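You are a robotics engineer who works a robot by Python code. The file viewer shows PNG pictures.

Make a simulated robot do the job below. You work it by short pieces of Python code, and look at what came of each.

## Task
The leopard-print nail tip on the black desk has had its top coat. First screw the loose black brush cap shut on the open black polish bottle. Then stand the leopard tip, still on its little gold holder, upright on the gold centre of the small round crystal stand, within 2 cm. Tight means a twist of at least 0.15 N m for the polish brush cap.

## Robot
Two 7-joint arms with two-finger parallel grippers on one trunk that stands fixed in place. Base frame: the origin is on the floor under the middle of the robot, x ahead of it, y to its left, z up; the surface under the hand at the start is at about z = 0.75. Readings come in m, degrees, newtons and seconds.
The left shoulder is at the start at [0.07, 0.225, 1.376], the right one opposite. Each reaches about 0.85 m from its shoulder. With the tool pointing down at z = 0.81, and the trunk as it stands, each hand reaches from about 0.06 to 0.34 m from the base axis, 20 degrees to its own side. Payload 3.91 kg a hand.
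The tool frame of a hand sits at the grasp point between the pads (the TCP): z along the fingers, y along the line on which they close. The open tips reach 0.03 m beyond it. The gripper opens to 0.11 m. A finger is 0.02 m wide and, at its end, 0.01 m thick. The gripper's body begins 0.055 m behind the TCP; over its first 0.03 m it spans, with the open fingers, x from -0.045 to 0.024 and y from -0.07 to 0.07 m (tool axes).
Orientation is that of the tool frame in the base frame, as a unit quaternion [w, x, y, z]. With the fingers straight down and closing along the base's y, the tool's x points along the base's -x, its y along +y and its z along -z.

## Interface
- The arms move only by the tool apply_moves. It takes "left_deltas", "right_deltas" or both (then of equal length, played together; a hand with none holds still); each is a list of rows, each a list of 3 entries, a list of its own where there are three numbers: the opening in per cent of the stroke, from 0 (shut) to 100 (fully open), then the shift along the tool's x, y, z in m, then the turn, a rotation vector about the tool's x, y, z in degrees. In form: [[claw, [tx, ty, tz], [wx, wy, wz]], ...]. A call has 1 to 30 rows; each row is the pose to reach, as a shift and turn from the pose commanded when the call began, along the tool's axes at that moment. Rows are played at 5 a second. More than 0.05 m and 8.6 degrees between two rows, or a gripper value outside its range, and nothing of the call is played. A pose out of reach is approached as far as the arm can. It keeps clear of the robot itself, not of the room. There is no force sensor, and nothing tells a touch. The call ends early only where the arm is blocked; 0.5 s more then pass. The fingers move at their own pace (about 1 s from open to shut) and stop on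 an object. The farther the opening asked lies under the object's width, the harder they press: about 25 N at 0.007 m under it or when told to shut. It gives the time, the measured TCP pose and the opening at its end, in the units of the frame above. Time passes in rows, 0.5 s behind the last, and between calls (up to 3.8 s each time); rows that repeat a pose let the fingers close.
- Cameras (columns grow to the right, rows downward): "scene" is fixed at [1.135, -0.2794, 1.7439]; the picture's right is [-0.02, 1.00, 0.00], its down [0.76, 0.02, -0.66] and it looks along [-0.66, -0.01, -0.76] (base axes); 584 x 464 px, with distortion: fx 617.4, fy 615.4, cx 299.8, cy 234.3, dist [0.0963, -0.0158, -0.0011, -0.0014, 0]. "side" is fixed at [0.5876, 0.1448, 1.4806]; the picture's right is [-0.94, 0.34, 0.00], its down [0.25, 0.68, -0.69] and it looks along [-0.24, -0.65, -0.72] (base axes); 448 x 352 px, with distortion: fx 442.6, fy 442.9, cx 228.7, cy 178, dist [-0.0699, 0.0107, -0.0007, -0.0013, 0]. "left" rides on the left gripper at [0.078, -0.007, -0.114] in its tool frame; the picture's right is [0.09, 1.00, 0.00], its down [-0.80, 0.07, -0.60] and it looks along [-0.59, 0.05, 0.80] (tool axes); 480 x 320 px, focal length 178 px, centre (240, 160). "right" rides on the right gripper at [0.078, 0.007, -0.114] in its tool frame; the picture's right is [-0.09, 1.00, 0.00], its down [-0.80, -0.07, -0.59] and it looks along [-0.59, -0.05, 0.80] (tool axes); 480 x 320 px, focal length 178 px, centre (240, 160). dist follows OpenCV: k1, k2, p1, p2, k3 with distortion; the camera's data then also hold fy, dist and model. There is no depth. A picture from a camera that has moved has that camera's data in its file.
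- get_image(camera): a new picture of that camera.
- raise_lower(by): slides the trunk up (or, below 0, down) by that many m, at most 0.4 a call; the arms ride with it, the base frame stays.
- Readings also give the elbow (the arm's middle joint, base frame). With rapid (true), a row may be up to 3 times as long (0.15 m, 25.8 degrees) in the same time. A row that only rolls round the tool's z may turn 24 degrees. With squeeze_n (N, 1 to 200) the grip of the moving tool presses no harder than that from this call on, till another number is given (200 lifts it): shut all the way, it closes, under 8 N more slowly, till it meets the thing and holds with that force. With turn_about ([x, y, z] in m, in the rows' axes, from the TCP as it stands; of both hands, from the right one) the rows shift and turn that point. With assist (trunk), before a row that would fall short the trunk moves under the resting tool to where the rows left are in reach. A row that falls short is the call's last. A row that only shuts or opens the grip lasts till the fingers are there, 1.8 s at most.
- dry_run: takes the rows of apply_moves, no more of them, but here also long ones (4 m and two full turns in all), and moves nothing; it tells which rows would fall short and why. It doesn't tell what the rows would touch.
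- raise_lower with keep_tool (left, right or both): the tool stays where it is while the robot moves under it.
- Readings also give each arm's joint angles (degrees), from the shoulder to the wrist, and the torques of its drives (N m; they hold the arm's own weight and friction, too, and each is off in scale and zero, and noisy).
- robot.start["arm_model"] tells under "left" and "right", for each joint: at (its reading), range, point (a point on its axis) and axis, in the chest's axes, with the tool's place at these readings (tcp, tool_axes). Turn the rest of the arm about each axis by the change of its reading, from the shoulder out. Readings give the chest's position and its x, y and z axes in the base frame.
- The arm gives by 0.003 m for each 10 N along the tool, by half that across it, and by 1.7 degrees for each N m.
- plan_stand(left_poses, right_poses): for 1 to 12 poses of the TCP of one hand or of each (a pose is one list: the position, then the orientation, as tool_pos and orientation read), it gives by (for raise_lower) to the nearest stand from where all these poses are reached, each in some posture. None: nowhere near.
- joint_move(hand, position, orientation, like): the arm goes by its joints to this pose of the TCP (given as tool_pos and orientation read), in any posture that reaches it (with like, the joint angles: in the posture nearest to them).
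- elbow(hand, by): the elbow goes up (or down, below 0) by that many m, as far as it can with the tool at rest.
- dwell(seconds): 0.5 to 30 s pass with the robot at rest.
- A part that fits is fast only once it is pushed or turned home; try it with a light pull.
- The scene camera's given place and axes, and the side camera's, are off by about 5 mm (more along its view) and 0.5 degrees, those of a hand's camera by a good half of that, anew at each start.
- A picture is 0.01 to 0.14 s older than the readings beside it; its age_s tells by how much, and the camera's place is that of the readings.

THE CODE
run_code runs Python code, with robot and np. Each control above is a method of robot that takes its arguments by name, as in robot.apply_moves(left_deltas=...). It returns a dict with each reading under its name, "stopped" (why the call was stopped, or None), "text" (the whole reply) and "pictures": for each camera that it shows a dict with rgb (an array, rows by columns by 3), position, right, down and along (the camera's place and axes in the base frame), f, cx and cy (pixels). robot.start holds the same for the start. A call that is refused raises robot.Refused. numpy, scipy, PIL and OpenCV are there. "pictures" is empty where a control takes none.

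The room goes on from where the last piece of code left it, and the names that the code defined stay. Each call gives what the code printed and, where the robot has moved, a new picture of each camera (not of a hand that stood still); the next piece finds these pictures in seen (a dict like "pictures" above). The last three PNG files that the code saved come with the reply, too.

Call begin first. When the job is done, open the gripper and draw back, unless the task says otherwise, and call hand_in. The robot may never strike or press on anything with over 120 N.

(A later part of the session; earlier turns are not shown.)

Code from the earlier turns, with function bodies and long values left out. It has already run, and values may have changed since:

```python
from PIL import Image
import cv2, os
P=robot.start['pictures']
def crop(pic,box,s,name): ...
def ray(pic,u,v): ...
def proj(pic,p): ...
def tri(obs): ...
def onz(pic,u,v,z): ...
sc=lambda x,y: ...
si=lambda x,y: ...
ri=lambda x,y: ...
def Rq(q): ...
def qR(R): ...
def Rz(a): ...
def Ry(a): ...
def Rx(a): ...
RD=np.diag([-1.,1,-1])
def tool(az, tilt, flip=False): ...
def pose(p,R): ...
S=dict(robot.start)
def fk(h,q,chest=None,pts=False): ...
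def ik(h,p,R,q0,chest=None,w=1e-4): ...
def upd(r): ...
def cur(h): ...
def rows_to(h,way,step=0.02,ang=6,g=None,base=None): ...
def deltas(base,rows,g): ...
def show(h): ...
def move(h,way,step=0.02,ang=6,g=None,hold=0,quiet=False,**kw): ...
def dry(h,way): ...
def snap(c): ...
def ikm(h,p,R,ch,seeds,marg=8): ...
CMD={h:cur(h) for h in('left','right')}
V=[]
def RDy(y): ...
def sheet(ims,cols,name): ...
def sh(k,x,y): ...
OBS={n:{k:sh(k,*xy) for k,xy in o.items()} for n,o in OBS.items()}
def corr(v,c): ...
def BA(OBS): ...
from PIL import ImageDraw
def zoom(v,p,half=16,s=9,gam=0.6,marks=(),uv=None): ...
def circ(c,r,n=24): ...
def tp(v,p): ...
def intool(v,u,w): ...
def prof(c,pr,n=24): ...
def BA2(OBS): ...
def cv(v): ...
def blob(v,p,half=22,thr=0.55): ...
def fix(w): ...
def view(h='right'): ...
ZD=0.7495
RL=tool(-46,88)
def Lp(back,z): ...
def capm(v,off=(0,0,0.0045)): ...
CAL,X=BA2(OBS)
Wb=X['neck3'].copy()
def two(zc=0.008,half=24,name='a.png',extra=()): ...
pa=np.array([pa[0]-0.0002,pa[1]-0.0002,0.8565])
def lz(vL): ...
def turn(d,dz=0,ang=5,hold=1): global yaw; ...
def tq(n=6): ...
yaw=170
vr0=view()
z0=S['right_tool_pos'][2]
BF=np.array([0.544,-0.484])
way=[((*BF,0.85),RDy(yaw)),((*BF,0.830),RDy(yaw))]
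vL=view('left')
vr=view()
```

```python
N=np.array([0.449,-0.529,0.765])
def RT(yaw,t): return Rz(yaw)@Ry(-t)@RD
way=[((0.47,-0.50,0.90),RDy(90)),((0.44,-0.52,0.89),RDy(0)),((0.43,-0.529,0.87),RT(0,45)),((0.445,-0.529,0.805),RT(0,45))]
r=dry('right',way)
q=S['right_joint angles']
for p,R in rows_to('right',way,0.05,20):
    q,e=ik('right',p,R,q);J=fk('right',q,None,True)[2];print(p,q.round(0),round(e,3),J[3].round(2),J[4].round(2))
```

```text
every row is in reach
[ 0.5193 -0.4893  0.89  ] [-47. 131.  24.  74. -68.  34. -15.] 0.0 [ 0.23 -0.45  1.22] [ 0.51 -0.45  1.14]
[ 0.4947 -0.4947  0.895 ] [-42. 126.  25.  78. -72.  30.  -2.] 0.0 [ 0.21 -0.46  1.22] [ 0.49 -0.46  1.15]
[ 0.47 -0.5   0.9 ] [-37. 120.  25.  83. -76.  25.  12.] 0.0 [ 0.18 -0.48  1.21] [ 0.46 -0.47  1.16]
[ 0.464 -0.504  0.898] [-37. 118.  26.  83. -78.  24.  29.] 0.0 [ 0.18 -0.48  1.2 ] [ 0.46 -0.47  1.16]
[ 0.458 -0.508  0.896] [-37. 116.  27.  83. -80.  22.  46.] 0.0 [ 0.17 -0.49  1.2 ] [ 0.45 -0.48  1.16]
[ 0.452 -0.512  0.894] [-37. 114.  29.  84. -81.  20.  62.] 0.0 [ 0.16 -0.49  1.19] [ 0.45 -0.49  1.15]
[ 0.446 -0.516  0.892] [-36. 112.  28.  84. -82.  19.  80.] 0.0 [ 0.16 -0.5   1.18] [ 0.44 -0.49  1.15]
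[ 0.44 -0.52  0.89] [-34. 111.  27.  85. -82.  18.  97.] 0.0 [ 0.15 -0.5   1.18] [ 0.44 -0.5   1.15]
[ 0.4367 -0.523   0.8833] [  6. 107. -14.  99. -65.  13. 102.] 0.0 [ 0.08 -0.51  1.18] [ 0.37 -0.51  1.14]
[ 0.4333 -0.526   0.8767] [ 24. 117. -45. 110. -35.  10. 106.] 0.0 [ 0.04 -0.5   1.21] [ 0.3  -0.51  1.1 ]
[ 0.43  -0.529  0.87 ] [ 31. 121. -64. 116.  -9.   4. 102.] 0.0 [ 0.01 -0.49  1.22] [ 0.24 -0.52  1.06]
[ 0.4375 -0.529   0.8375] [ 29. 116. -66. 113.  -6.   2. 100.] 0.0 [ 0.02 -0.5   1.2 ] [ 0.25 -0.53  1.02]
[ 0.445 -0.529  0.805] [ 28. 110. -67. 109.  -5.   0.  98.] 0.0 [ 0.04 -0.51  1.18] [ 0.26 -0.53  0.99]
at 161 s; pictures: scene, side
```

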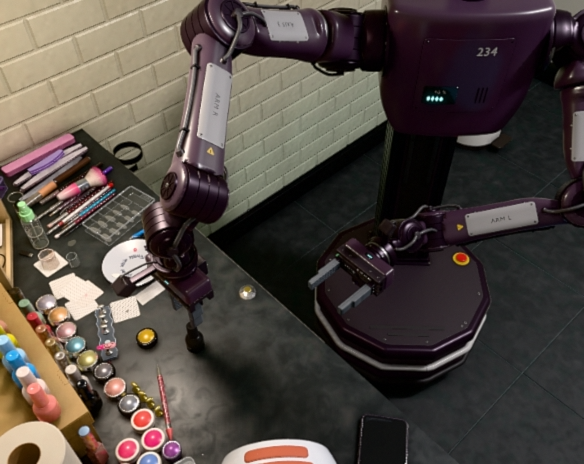

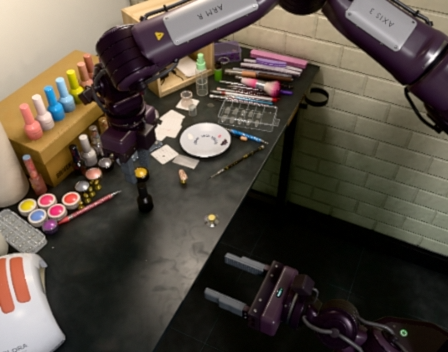

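```python
for u,v in[(215,238),(385,125)]:
    w=onz(P['scene'],u,v,0.08);print('wall',w,(w[0]+w[1])/2**.5)
print('desk corner',onz(P['scene'],80,130,0.75))
move('right',way[:3],step=0.02,ang=7,hold=1,g=70)
view()
move('right',way[3:],step=0.012,hold=2)
vr=view();print(len(V)-1,S['right_elbow'])
zoom(cv(vr),N,30,16,0.8).save('a.png')
```

```text
wall [-0.2849 -0.6095  0.08  ] -0.6323757013579783
wall [-0.9247  0.0352  0.08  ] -0.6289726471267778
desk corner [-0.0556 -0.8434  0.75  ]
right pos [ 0.4285 -0.5295  0.8692] err [-1.5 -0.5 -0.8] rot err [ 0.13 -0.03 -0.32] gap 0.077 q [37.4, 119.7, -67.1, 116.3, -12.2, 3.4, 100.8] tq [4.22, 14.78, 5.06, -1.46, 1.62, -0.16, -0.03] stop None chest 1.0965
right pos [ 0.4439 -0.5288  0.8035] err [-1.1  0.2 -1.5] rot err [ 0.07  0.08 -0.47] gap 0.077 q [34.4, 109.9, -71.4, 110.3, -6.8, -0.9, 96.6] tq [5.57, 16.73, 4.63, -0.56, 1.82, -0.23, 0.01] stop None chest 1.0965
77 [0.0287, -0.5162, 1.1671]
at 169 s; pictures: scene, right, side, a.png
```

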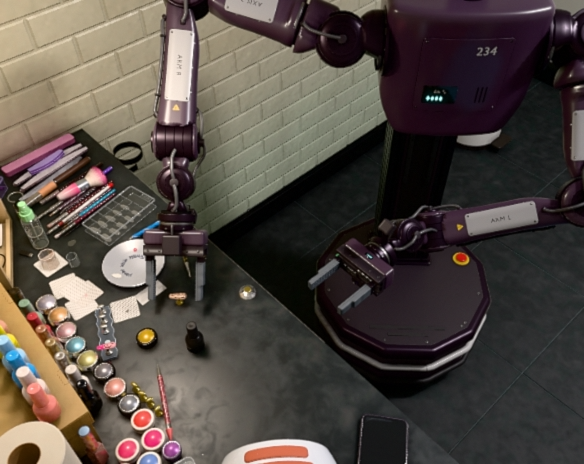

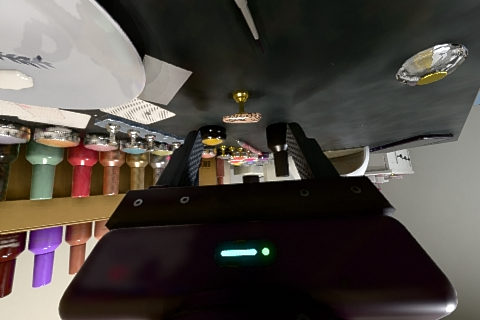

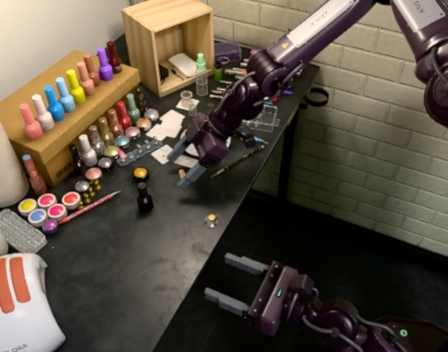

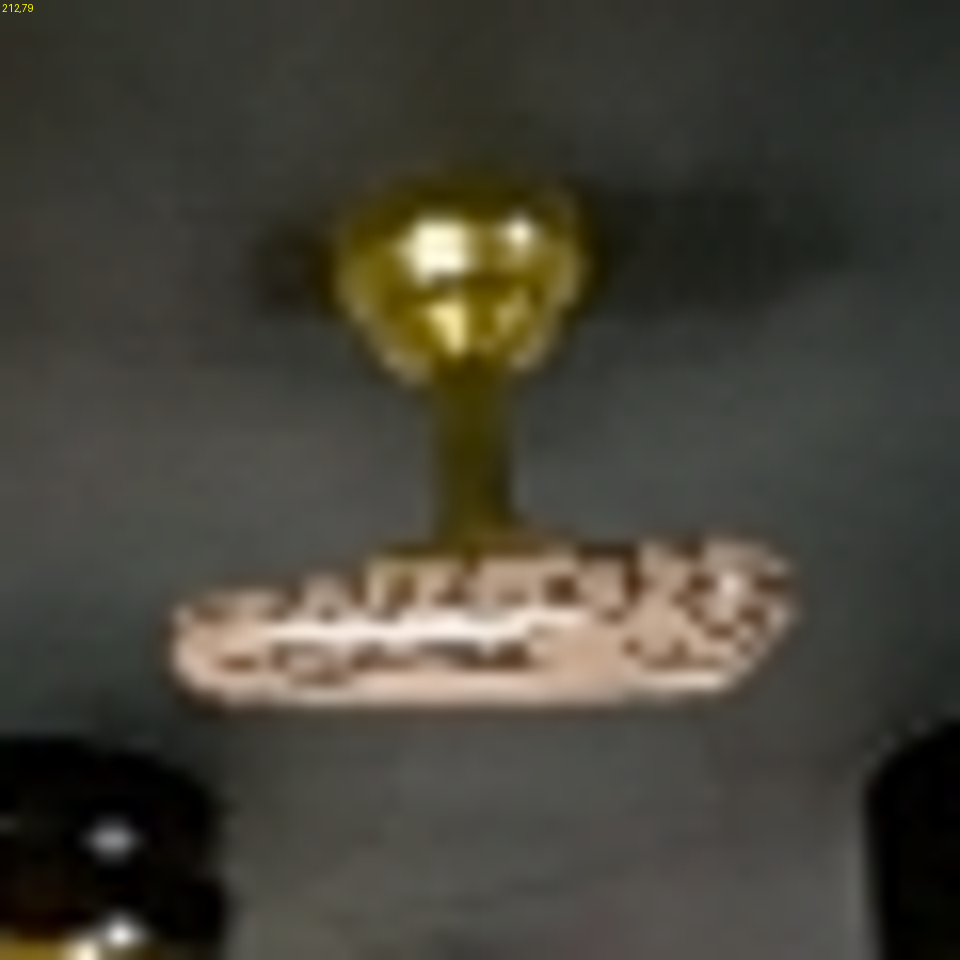

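```python
ks=[0,3,4,5,11,13,21,76,77]
hp=[(ZD,0.0065),(0.775,0.002)]
ims=[zoom(cv(V[k]),N,22,10,0.75,[prof(N,hp)]) for k in ks]
sheet(ims,3,'a.png')
```

```text
at 169 s; pictures: a.png
```

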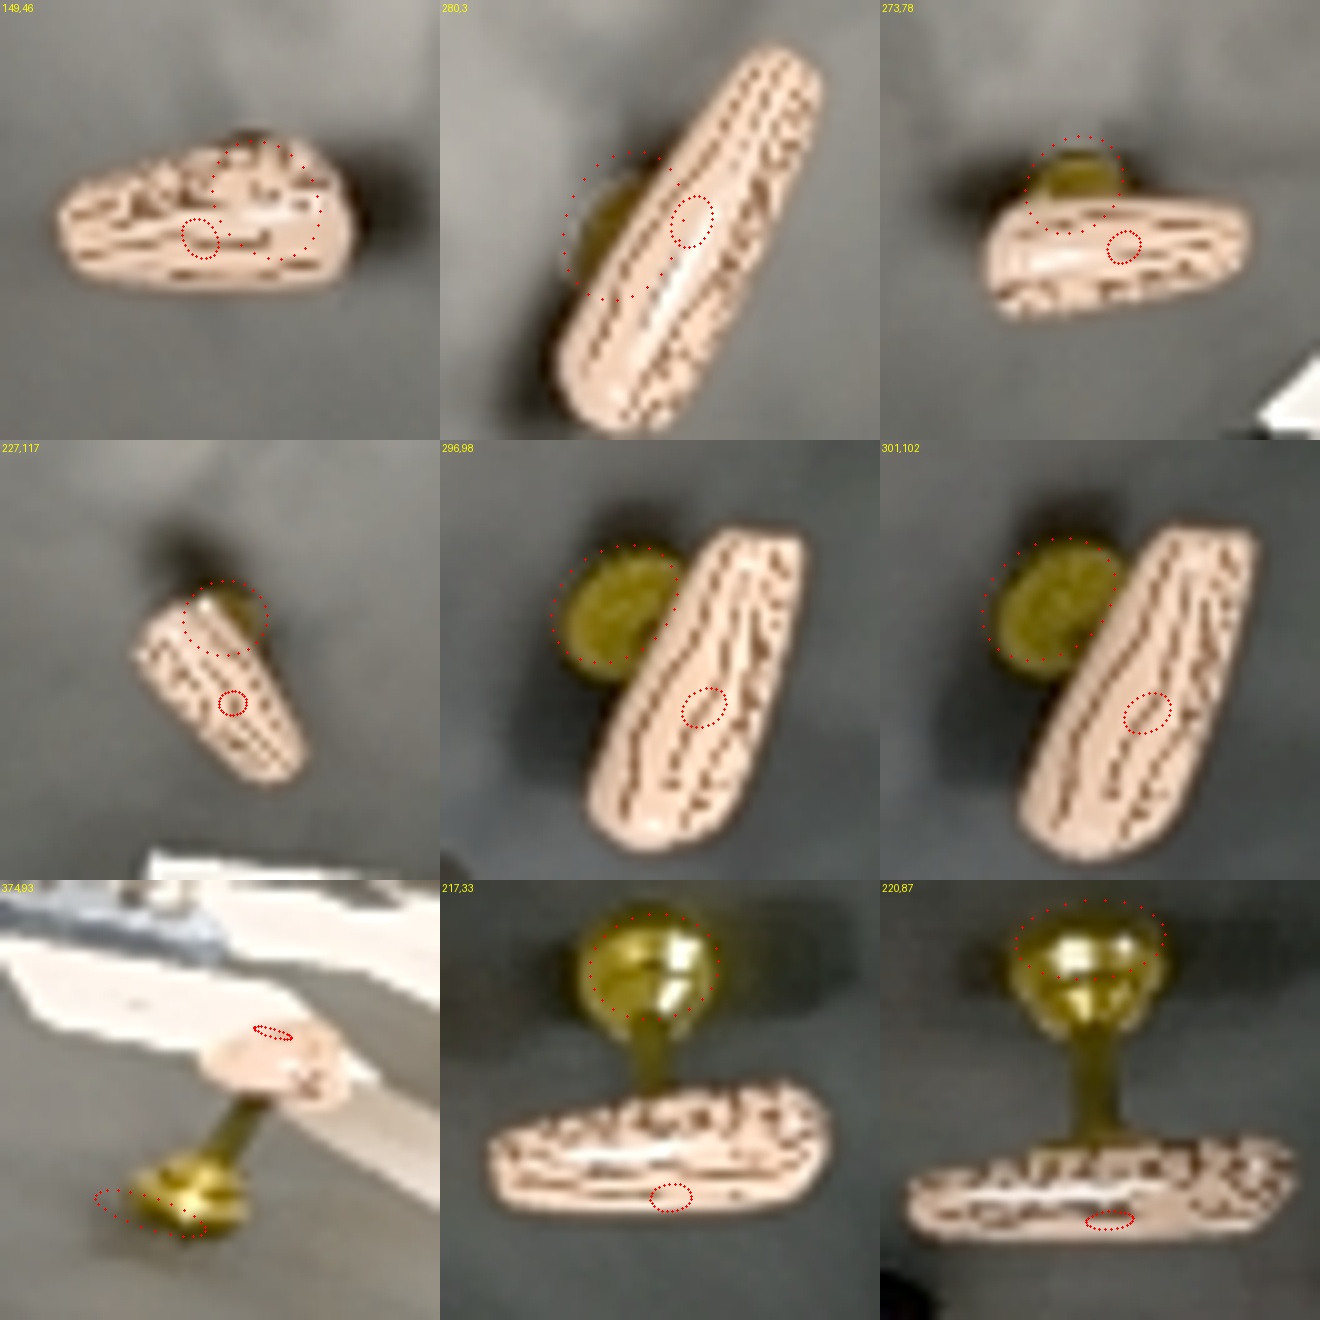

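```python
way=[((0.43,-0.529,0.87),RT(0,45)),((0.44,-0.51,0.875),RDy(0)),((0.44,-0.49,0.87),RDy(90)),((0.448,-0.47,0.815),RDy(90))]
dry('right',way)
move('right',way,step=0.018,ang=7,hold=2,g=32)
va=view()
move('right',[((0.448,-0.531,0.815),RDy(90))],step=0.012,hold=2)
vb=view();print(len(V)-1)
def ortho(v,c,z,half=0.024,res=0.00006,gam=0.75,grid=0.005):
    v=cv(v);n=int(2*half/res)
    xs=c[0]+half-np.arange(n)*res;ys=c[1]-half+np.arange(n)*res   # picture right = -x, down = +y
    Xg,Yg=np.meshgrid(xs,ys);Q=np.stack([Xg,Yg,np.full_like(Xg,z)],-1)-v['position']
    d=Q@v['along'];mu=(Q@v['right']/d*v['f']+v['cx']).astype('f4');mv=(Q@v['down']/d*v['f']+v['cy']).astype('f4')
    a=cv2.remap((255*(v['rgb']/255.)**gam).astype(np.uint8),mu,mv,cv2.INTER_CUBIC)
    im=Image.fromarray(a);dd=ImageDraw.Draw(im)
    for i in range(-4,5):
        for j in range(-4,5):
            x=(half+i*grid)/res;y=(half+j*grid)/res;r=3 if i==j==0 else 1.5;dd.ellipse((x-r,y-r,x+r,y+r),fill=(0,255,255))
    return im
N=np.array([0.4482,-0.529,0.765])
sheet([ortho(va,N,0.771),ortho(vb,N,0.771),ortho(V[11],N,0.752),ortho(vb,N,0.752)],2,'a.png')
```

```text
every row is in reach
right pos [ 0.4475 -0.4694  0.8148] err [-0.5  0.6 -0.2] rot err [-0.16  0.   -0.16] gap 0.0356 q [-36.0, 124.1, 8.0, 96.3, -54.3, 23.0, 27.6] tq [13.06, 13.47, 3.94, -2.54, 0.05, -0.03, 0.05] stop None chest 1.0946
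right pos [ 0.4489 -0.5306  0.8137] err [ 0.9  0.4 -1.3] rot err [-0.16  0.   -0.16] gap 0.0356 q [-37.1, 123.3, 3.9, 86.8, -53.0, 27.6, 18.9] tq [14.07, 14.89, 3.48, -2.8, -0.17, -0.08, -0.01] stop None chest 1.0946
79
at 178 s; pictures: scene, right, side, a.png
```

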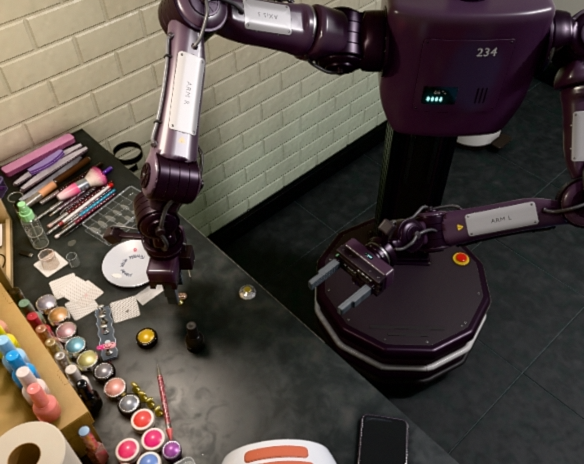

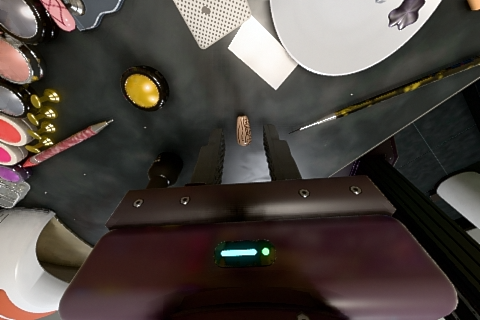

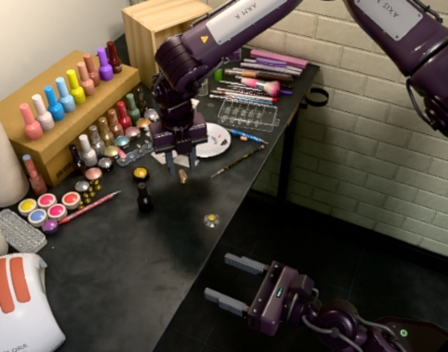

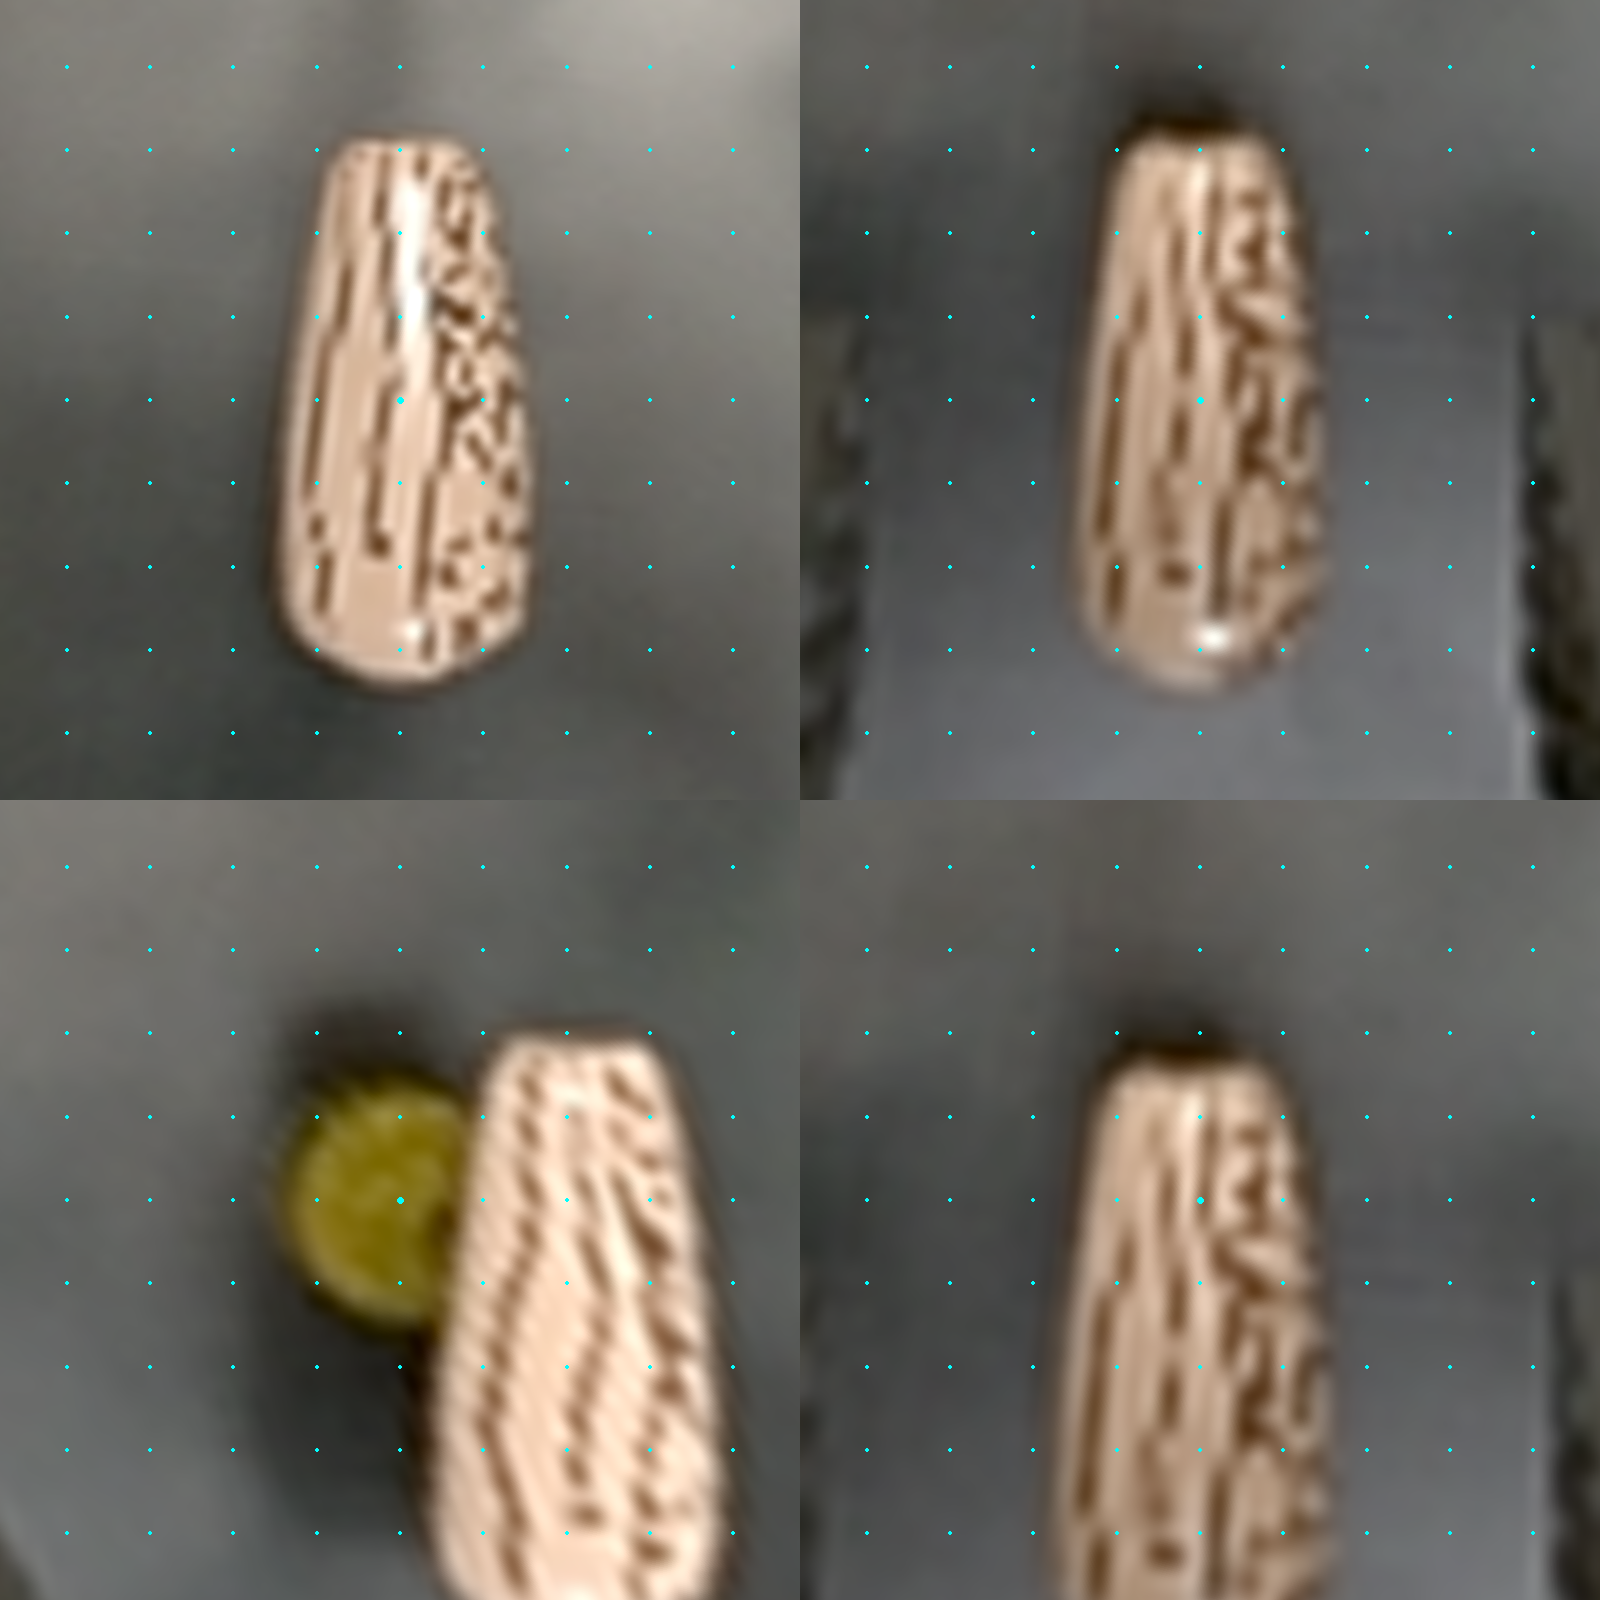

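```python
St=X['stand'].copy()
RL2=tool(-50,88);f2=RL2[:,2].copy();f2[2]=0;f2/=np.linalg.norm(f2)
pl=np.array([St[0],St[1],0.778])-f2*0.06
way=[(pl-f2*0.05+[0,0,0.01],RL2),(pl,RL2)]
r=dry('left',way)
if 'every row' in r['text']: move('left',way,step=0.015,hold=2,g=100)
pn=np.array([0.4479,-0.5345,0.792])
move('right',[((pn[0],pn[1],0.812),RDy(90)),(pn,RDy(90))],step=0.005,hold=2,g=28)
vr=view();vL=view('left');print(len(V)-2,vr['tcp'],vL['tcp'])
padm=lambda v,g:[tp(v,(x,s*g/2,z)) for s in(-1,1) for x in(-0.0094,0.0094) for z in(0.0284,0.02,0.01)]
sheet([zoom(cv(vr),N,36,10,0.7,[padm(vr,S['right_finger_gap']),circ([N[0],N[1],0.752],0.007)]),zoom(cv(vL),N,30,12,0.8,[circ([N[0],N[1],ZD],0.007)]),zoom(cv(vL),St,24,15,0.8,[circ(St,0.0065)])],2,'a.png')
```

```text
left hand would fall short: row 3 (row 3: the arm would meet the robot's body; short by 0.025 m and 0.0 degrees; the last pose is in reach with the trunk moved by -0.1 m; with assist the robot looks for a place from which the rows are in reach)
right pos [ 0.448  -0.535   0.7903] err [ 0.1 -0.5 -1.7] rot err [-0.08 -0.41 -0.16] gap 0.0311 q [-41.2, 122.3, 4.9, 85.5, -50.0, 26.3, 19.2] tq [14.24, 13.01, 3.23, -2.44, -0.08, -0.18, -0.03] stop None chest 1.0946
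80 [ 0.4483 -0.5351  0.7889] [ 0.4461 -0.2284  0.7997]
at 179 s; pictures: scene, right, side, a.png
```

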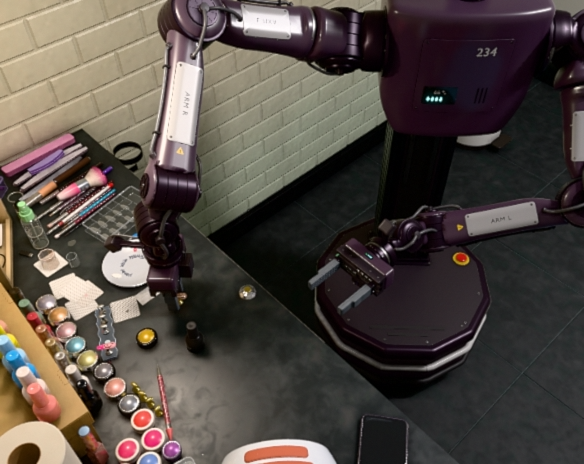

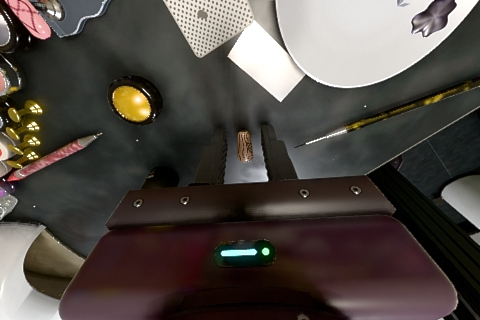

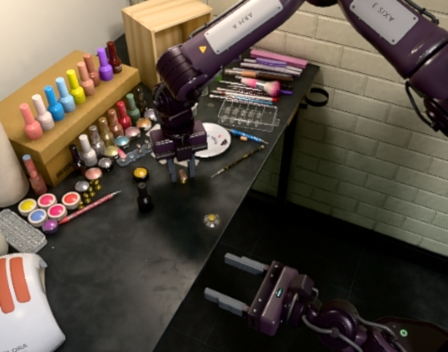

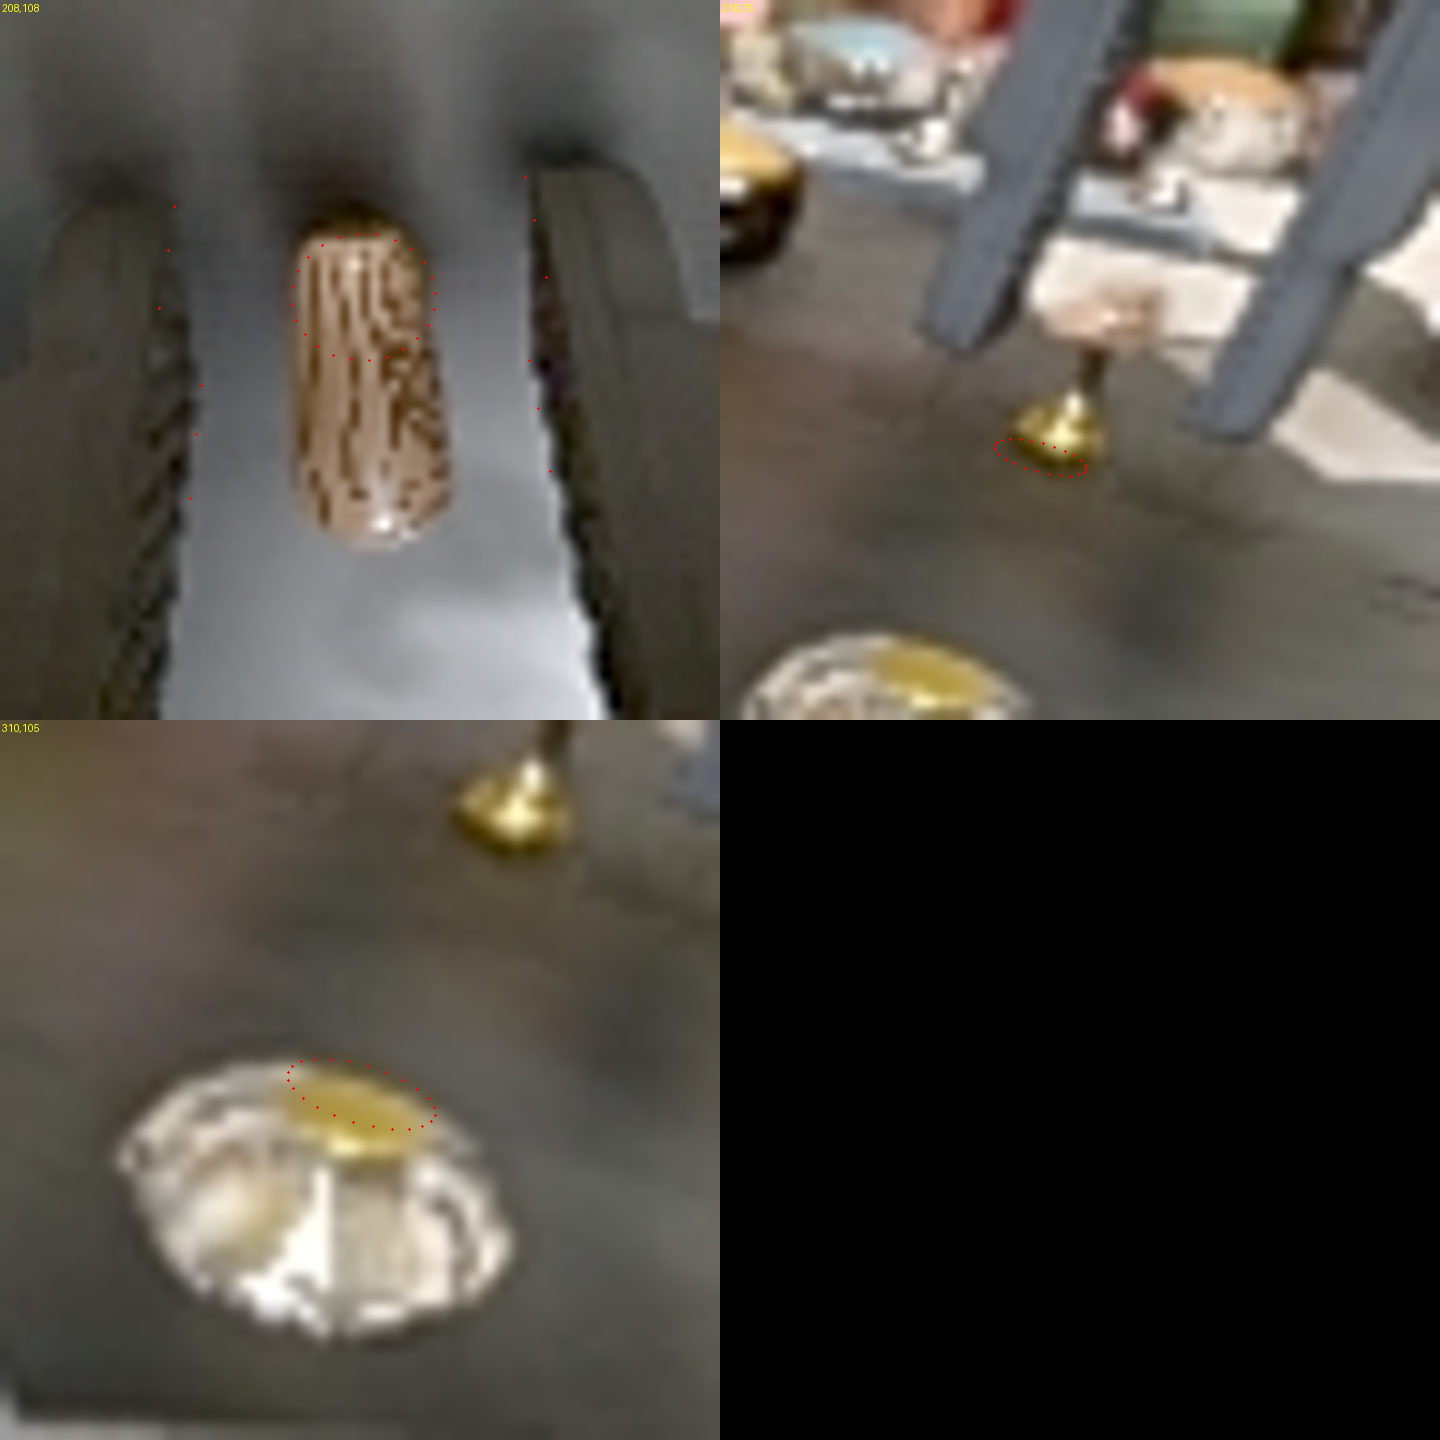

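```python
for az,back,z in [(-65,0.06,0.778),(-75,0.06,0.778),(-85,0.06,0.778),(-65,0.08,0.778),(-55,0.085,0.785)]:
    R=tool(az,88);f=R[:,2].copy();f[2]=0;f/=np.linalg.norm(f);p=np.array([St[0],St[1],z])-f*back
    print(az,back,p,end=' ');dry('left',[(p-f*0.05+[0,0,0.01],R),(p,R)])
```

```text
-65 0.06 [ 0.3992 -0.345   0.778 ] every row is in reach
-75 0.06 [ 0.409  -0.3415  0.778 ] every row is in reach
-85 0.06 [ 0.4193 -0.3396  0.778 ] every row is in reach
-65 0.08 [ 0.3907 -0.3269  0.778 ] every row is in reach
-55 0.085 [ 0.3758 -0.3298  0.785 ] every row is in reach
at 179 s; pictures: scene, side
```

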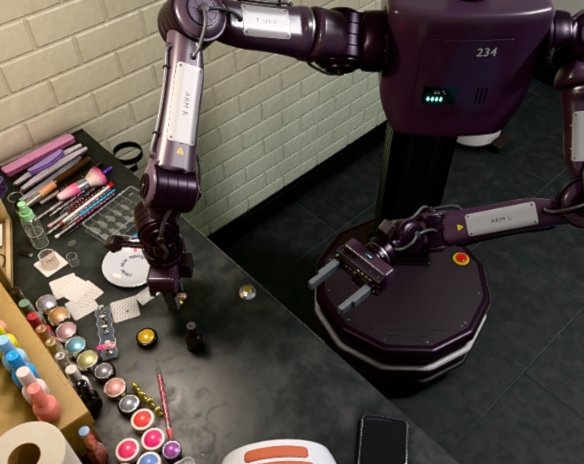

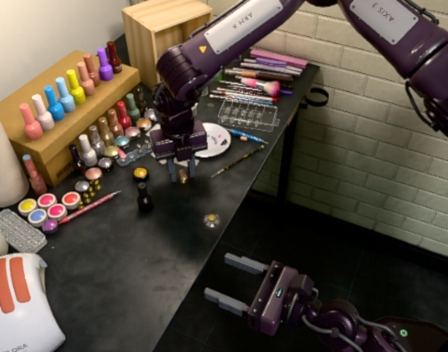

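```python
RL2=tool(-65,88);f2=RL2[:,2].copy();f2[2]=0;f2/=np.linalg.norm(f2)
pl=np.array([St[0],St[1],0.778])-f2*0.06
move('left',[(pl-f2*0.05+[0,0,0.01],RL2),(pl,RL2)],step=0.014,hold=2,g=100)
show('right')
vr=view();vL=view('left');print(len(V)-2,vr['tcp'],vL['tcp'])
sheet([zoom(cv(vL),N,24,15,0.8,[circ([N[0],N[1],ZD],0.007),padm(vr,S['right_finger_gap'])]),zoom(cv(vL),St,24,15,0.8,[circ(St,0.0065)])],2,'a.png')
```

```text
left pos [ 0.3985 -0.3472  0.7789] err [-0.6567 -2.1651  0.9   ] rot err [ 0.24 -0.04 -0.04] gap 0.1095 q [47.0, -8.3, -105.9, 69.1, 29.5, -9.4, -126.8] tq [11.15, -8.39, 6.24, 4.44, 1.71, 0.33, 0.03] stop None chest 1.0939
right pos [ 0.4479 -0.535   0.7903] err [ 0.  -0.5 -1.7] rot err [-0.08 -0.41 -0.16] gap 0.0311 q [-41.1, 122.4, 4.9, 85.6, -50.0, 26.3, 19.2] tq [14.22, 13.76, 3.49, -2.42, -0.09, -0.14, -0.01] stop None chest 1.0939
82 [ 0.4481 -0.5352  0.7889] [ 0.4    -0.3478  0.7768]
at 182 s; pictures: scene, left, side, a.png
```

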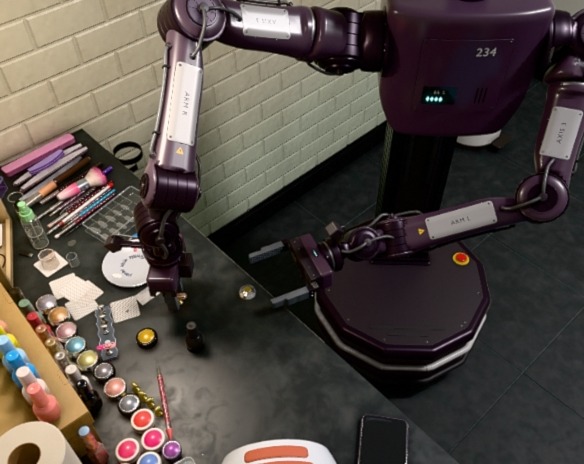

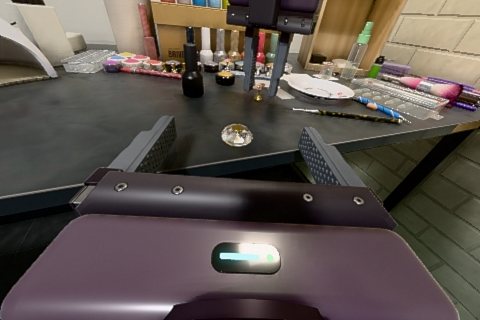

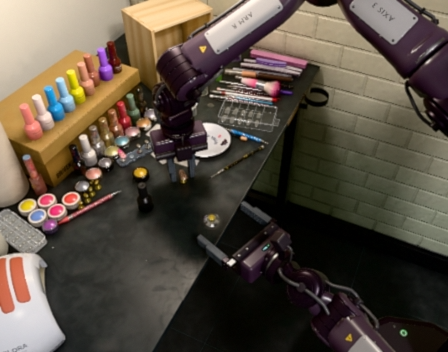

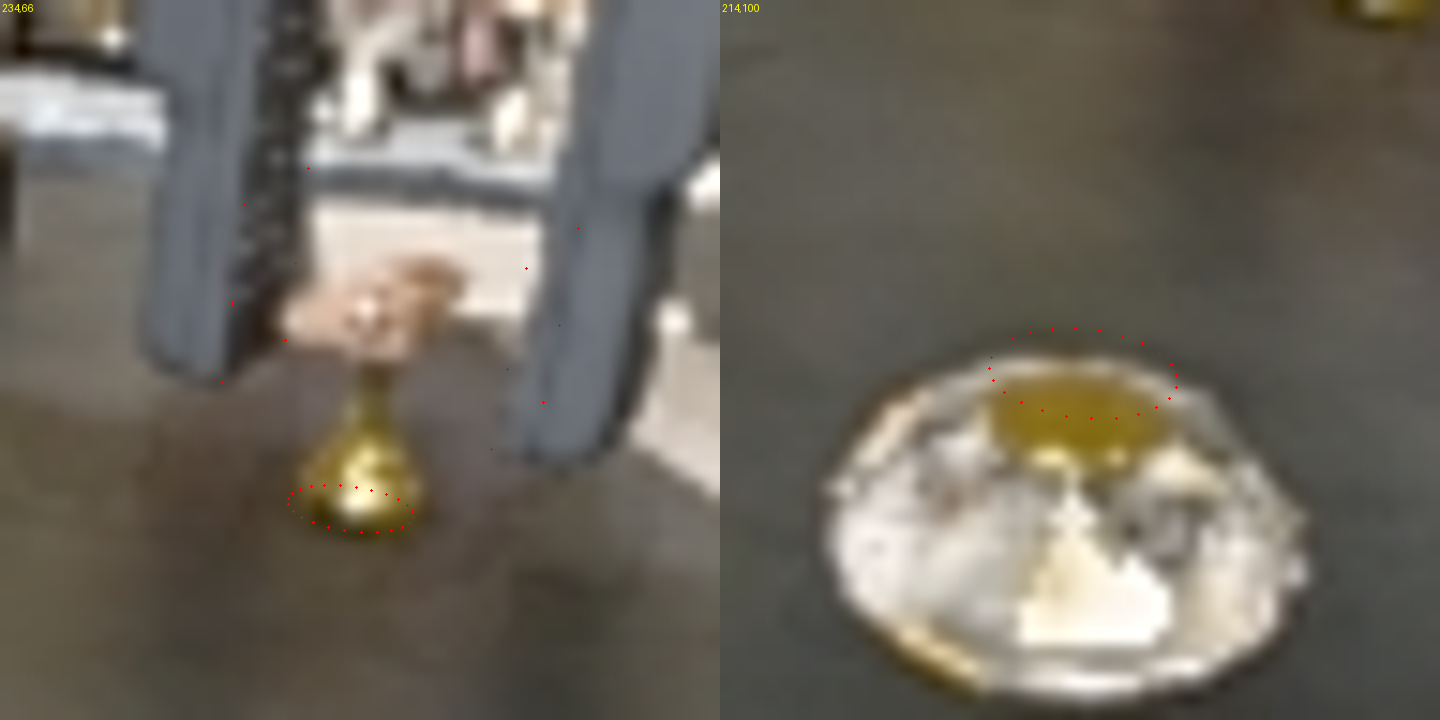

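```python
OBS['stand'][83]=(237.4,127.0);OBS['stand'][81]=(333.2,130.5)
CAL,X=BA2(OBS);St=X['stand'].copy()
pn[2]=0.783
move('right',[(pn,RDy(90))],step=0.003,hold=2,g=22)
vr=view();vL=view('left');print(len(V)-2,vr['tcp'],vL['tcp'],vr['R'].T@(N-vr['tcp']))
sheet([zoom(cv(vL),N,24,15,0.8,[circ([N[0],N[1],ZD],0.007),padm(vr,S['right_finger_gap'])]),zoom(cv(vr),N,36,10,0.7,[padm(vr,S['right_finger_gap']),circ([N[0],N[1],0.752],0.007)])],2,'a.png')
ks=[k for k,v in enumerate(V) if v['hand']=='right' and 15<proj(cv(v),St)[0]<465 and 15<proj(cv(v),St)[1]<165]
ks=[k for k in ks if k in(0,3,5,15,18,23,24,66,68,70,71,72,73,74,76,77,78)];print(ks)
sheet([zoom(cv(V[k]),St,16,8,0.8,[circ(St,0.0065)]) for k in ks],6,'b.png')
```

```text
cam [ 0.0885 -3.4612 -1.1651] [-0.1931  0.31   -0.0208] sd [0.47 0.4  0.51]
cam [-4.8418 -0.4247  3.3367] [-0.7053 -0.414  -0.1795] sd [0.49 0.48 0.62]
pad [0.0094 0.0287] rms px 0.4346845240598818 max 1.1474362705858994
stand [ 0.4242 -0.3989  0.7654] [0.25 0.28 0.42]
cap [ 0.5083 -0.4386  0.813 ] [0.15 0.17 0.46]
neck [ 0.5621 -0.4567  0.7979] [0.3  0.24 0.6 ]
sp1 [ 0.5565 -0.5336  0.7482] [0.63 0.64 1.85]
sp3 [ 0.4204 -0.4629  0.7497] [0.39 0.29 1.51]
pink [ 0.5848 -0.5457  0.7541] [0.35 0.35 0.74]
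neck2 [ 0.5228 -0.5161  0.797 ] [0.25 0.31 0.75]
neck3 [ 0.5349 -0.3194  0.7969] [0.26 0.33 0.26]
right pos [ 0.4476 -0.5347  0.7819] err [-0.3 -0.2 -1.1] rot err [ 0.08 -0.24  0.  ] gap 0.0243 q [-42.9, 122.2, 5.4, 85.1, -49.0, 26.0, 19.5] tq [13.42, 13.53, 3.56, -2.79, 0.03, -0.15, 0.02] stop None chest 1.0939
84 [ 0.4472 -0.5357  0.7818] [ 0.3996 -0.348   0.7767] [-0.0067 -0.0009  0.0168]
[0, 3, 5, 18, 23, 24, 70, 72, 76, 77]
at 183 s; pictures: scene, right, side, a.png, b.png
```

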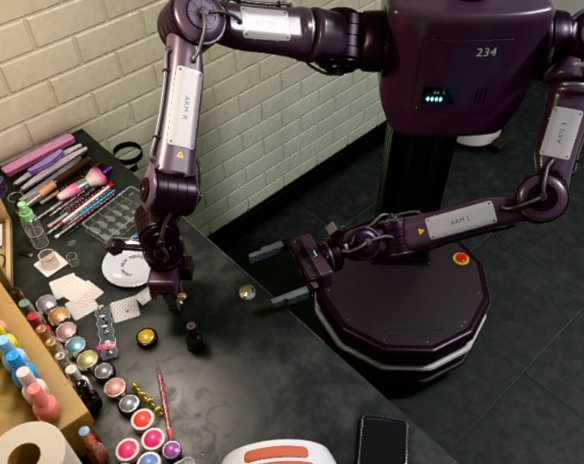

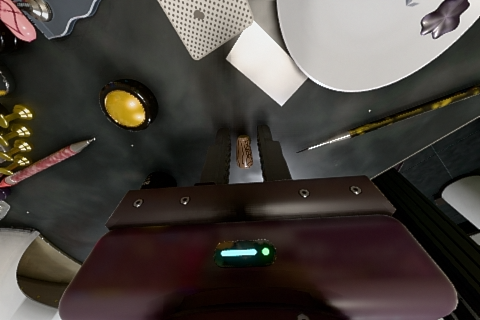

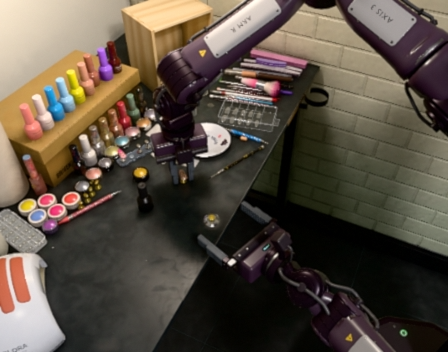

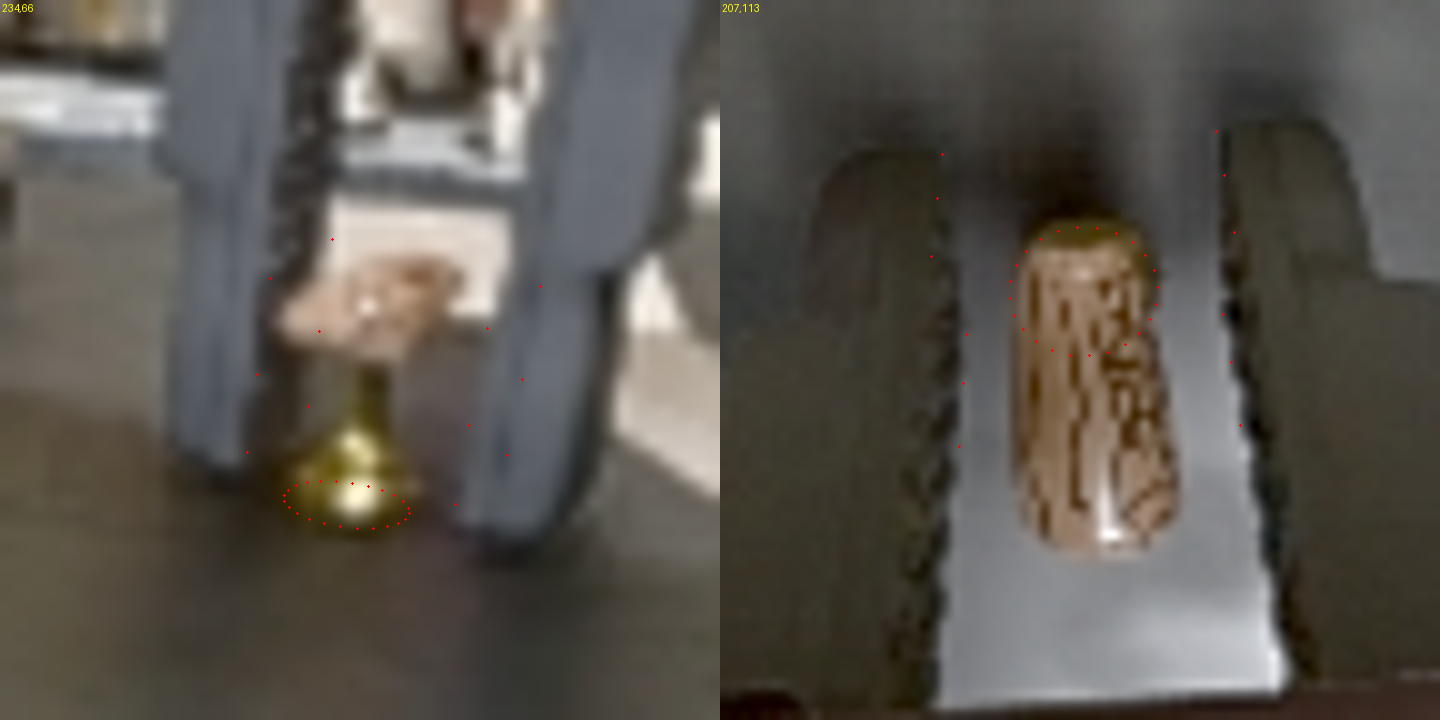

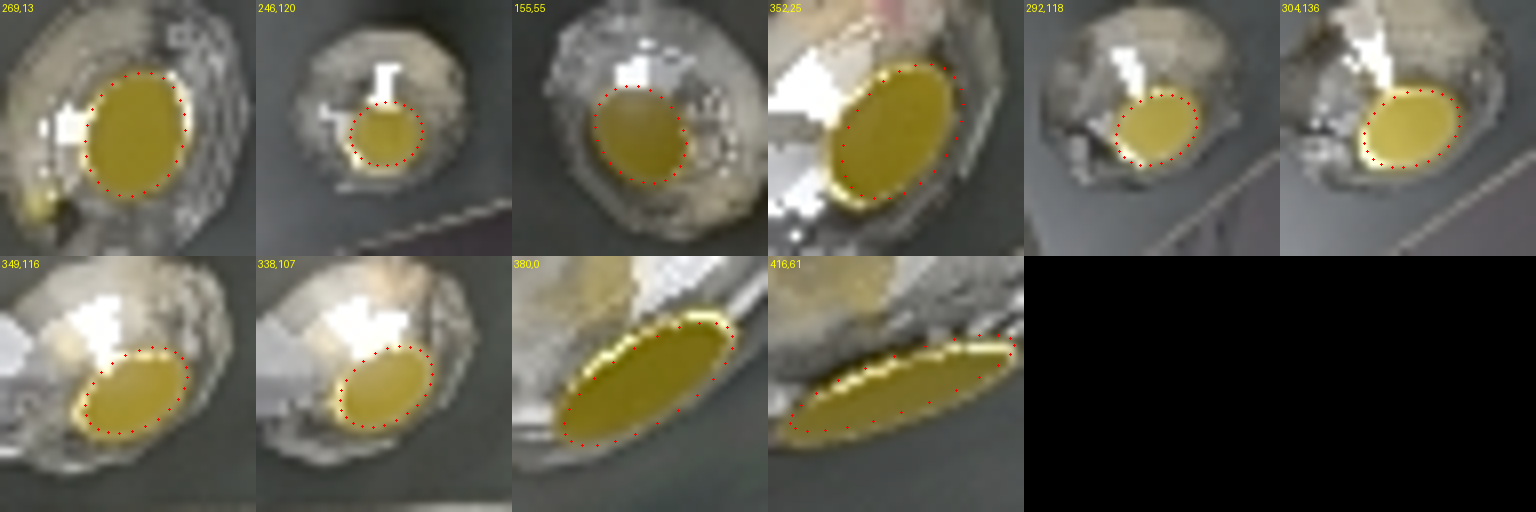

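```python
pn=np.array([0.4483,-0.5338,0.7817])
move('right',[(pn,RDy(90))],step=0.003,hold=2,g=18)
v0=view();print(v0['tcp'])
move('right',[(pn,RDy(90))],hold=8,g=0,squeeze_n=6)
vg=view();vgL=view('left');print(vg['tcp']);zg=(vg['tcp'][2],S['right_tool_pos'][2])
move('right',[(pn+[0,0,0.012],RDy(90))],step=0.003,hold=2)
vr=view();vL=view('left');print(len(V)-2,vr['tcp'])
sheet([zoom(cv(vgL),N,24,15,0.8),zoom(cv(vg),None,30,12,0.7,uv=(244,150)),zoom(cv(vL),N,24,15,0.8),zoom(cv(vr),None,30,12,0.7,uv=(244,150))],2,'a.png')
```

```text
right pos [ 0.4481 -0.5342  0.7801] err [-0.2 -0.4 -1.6] rot err [-0.08 -0.08  0.  ] gap 0.02 q [-43.5, 122.5, 5.7, 84.9, -48.8, 25.9, 19.7] tq [13.48, 13.83, 3.5, -2.34, 0.02, -0.19, 0.03] stop None chest 1.0939
[ 0.4471 -0.5354  0.7798]
right pos [ 0.4484 -0.5338  0.7799] err [ 0.1  0.  -1.8] rot err [ 0.08  0.08 -0.08] gap 0.0134 q [-43.8, 122.6, 5.9, 84.7, -48.9, 26.3, 19.7] tq [13.85, 12.96, 3.35, -2.78, -0.07, -0.11, 0.01] stop None chest 1.0939
[ 0.4496 -0.5343  0.7789]
right pos [ 0.4492 -0.5322  0.7934] err [ 0.9  1.6 -0.3] rot err [ 0.08  0.08 -0.08] gap 0.0134 q [-41.2, 122.9, 5.1, 85.3, -50.5, 27.0, 19.3] tq [13.38, 14.31, 3.42, -2.96, 0.03, -0.05, -0.01] stop None chest 1.0939
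89 [ 0.4485 -0.5346  0.7935]
at 188 s; pictures: scene, right, side, a.png
```

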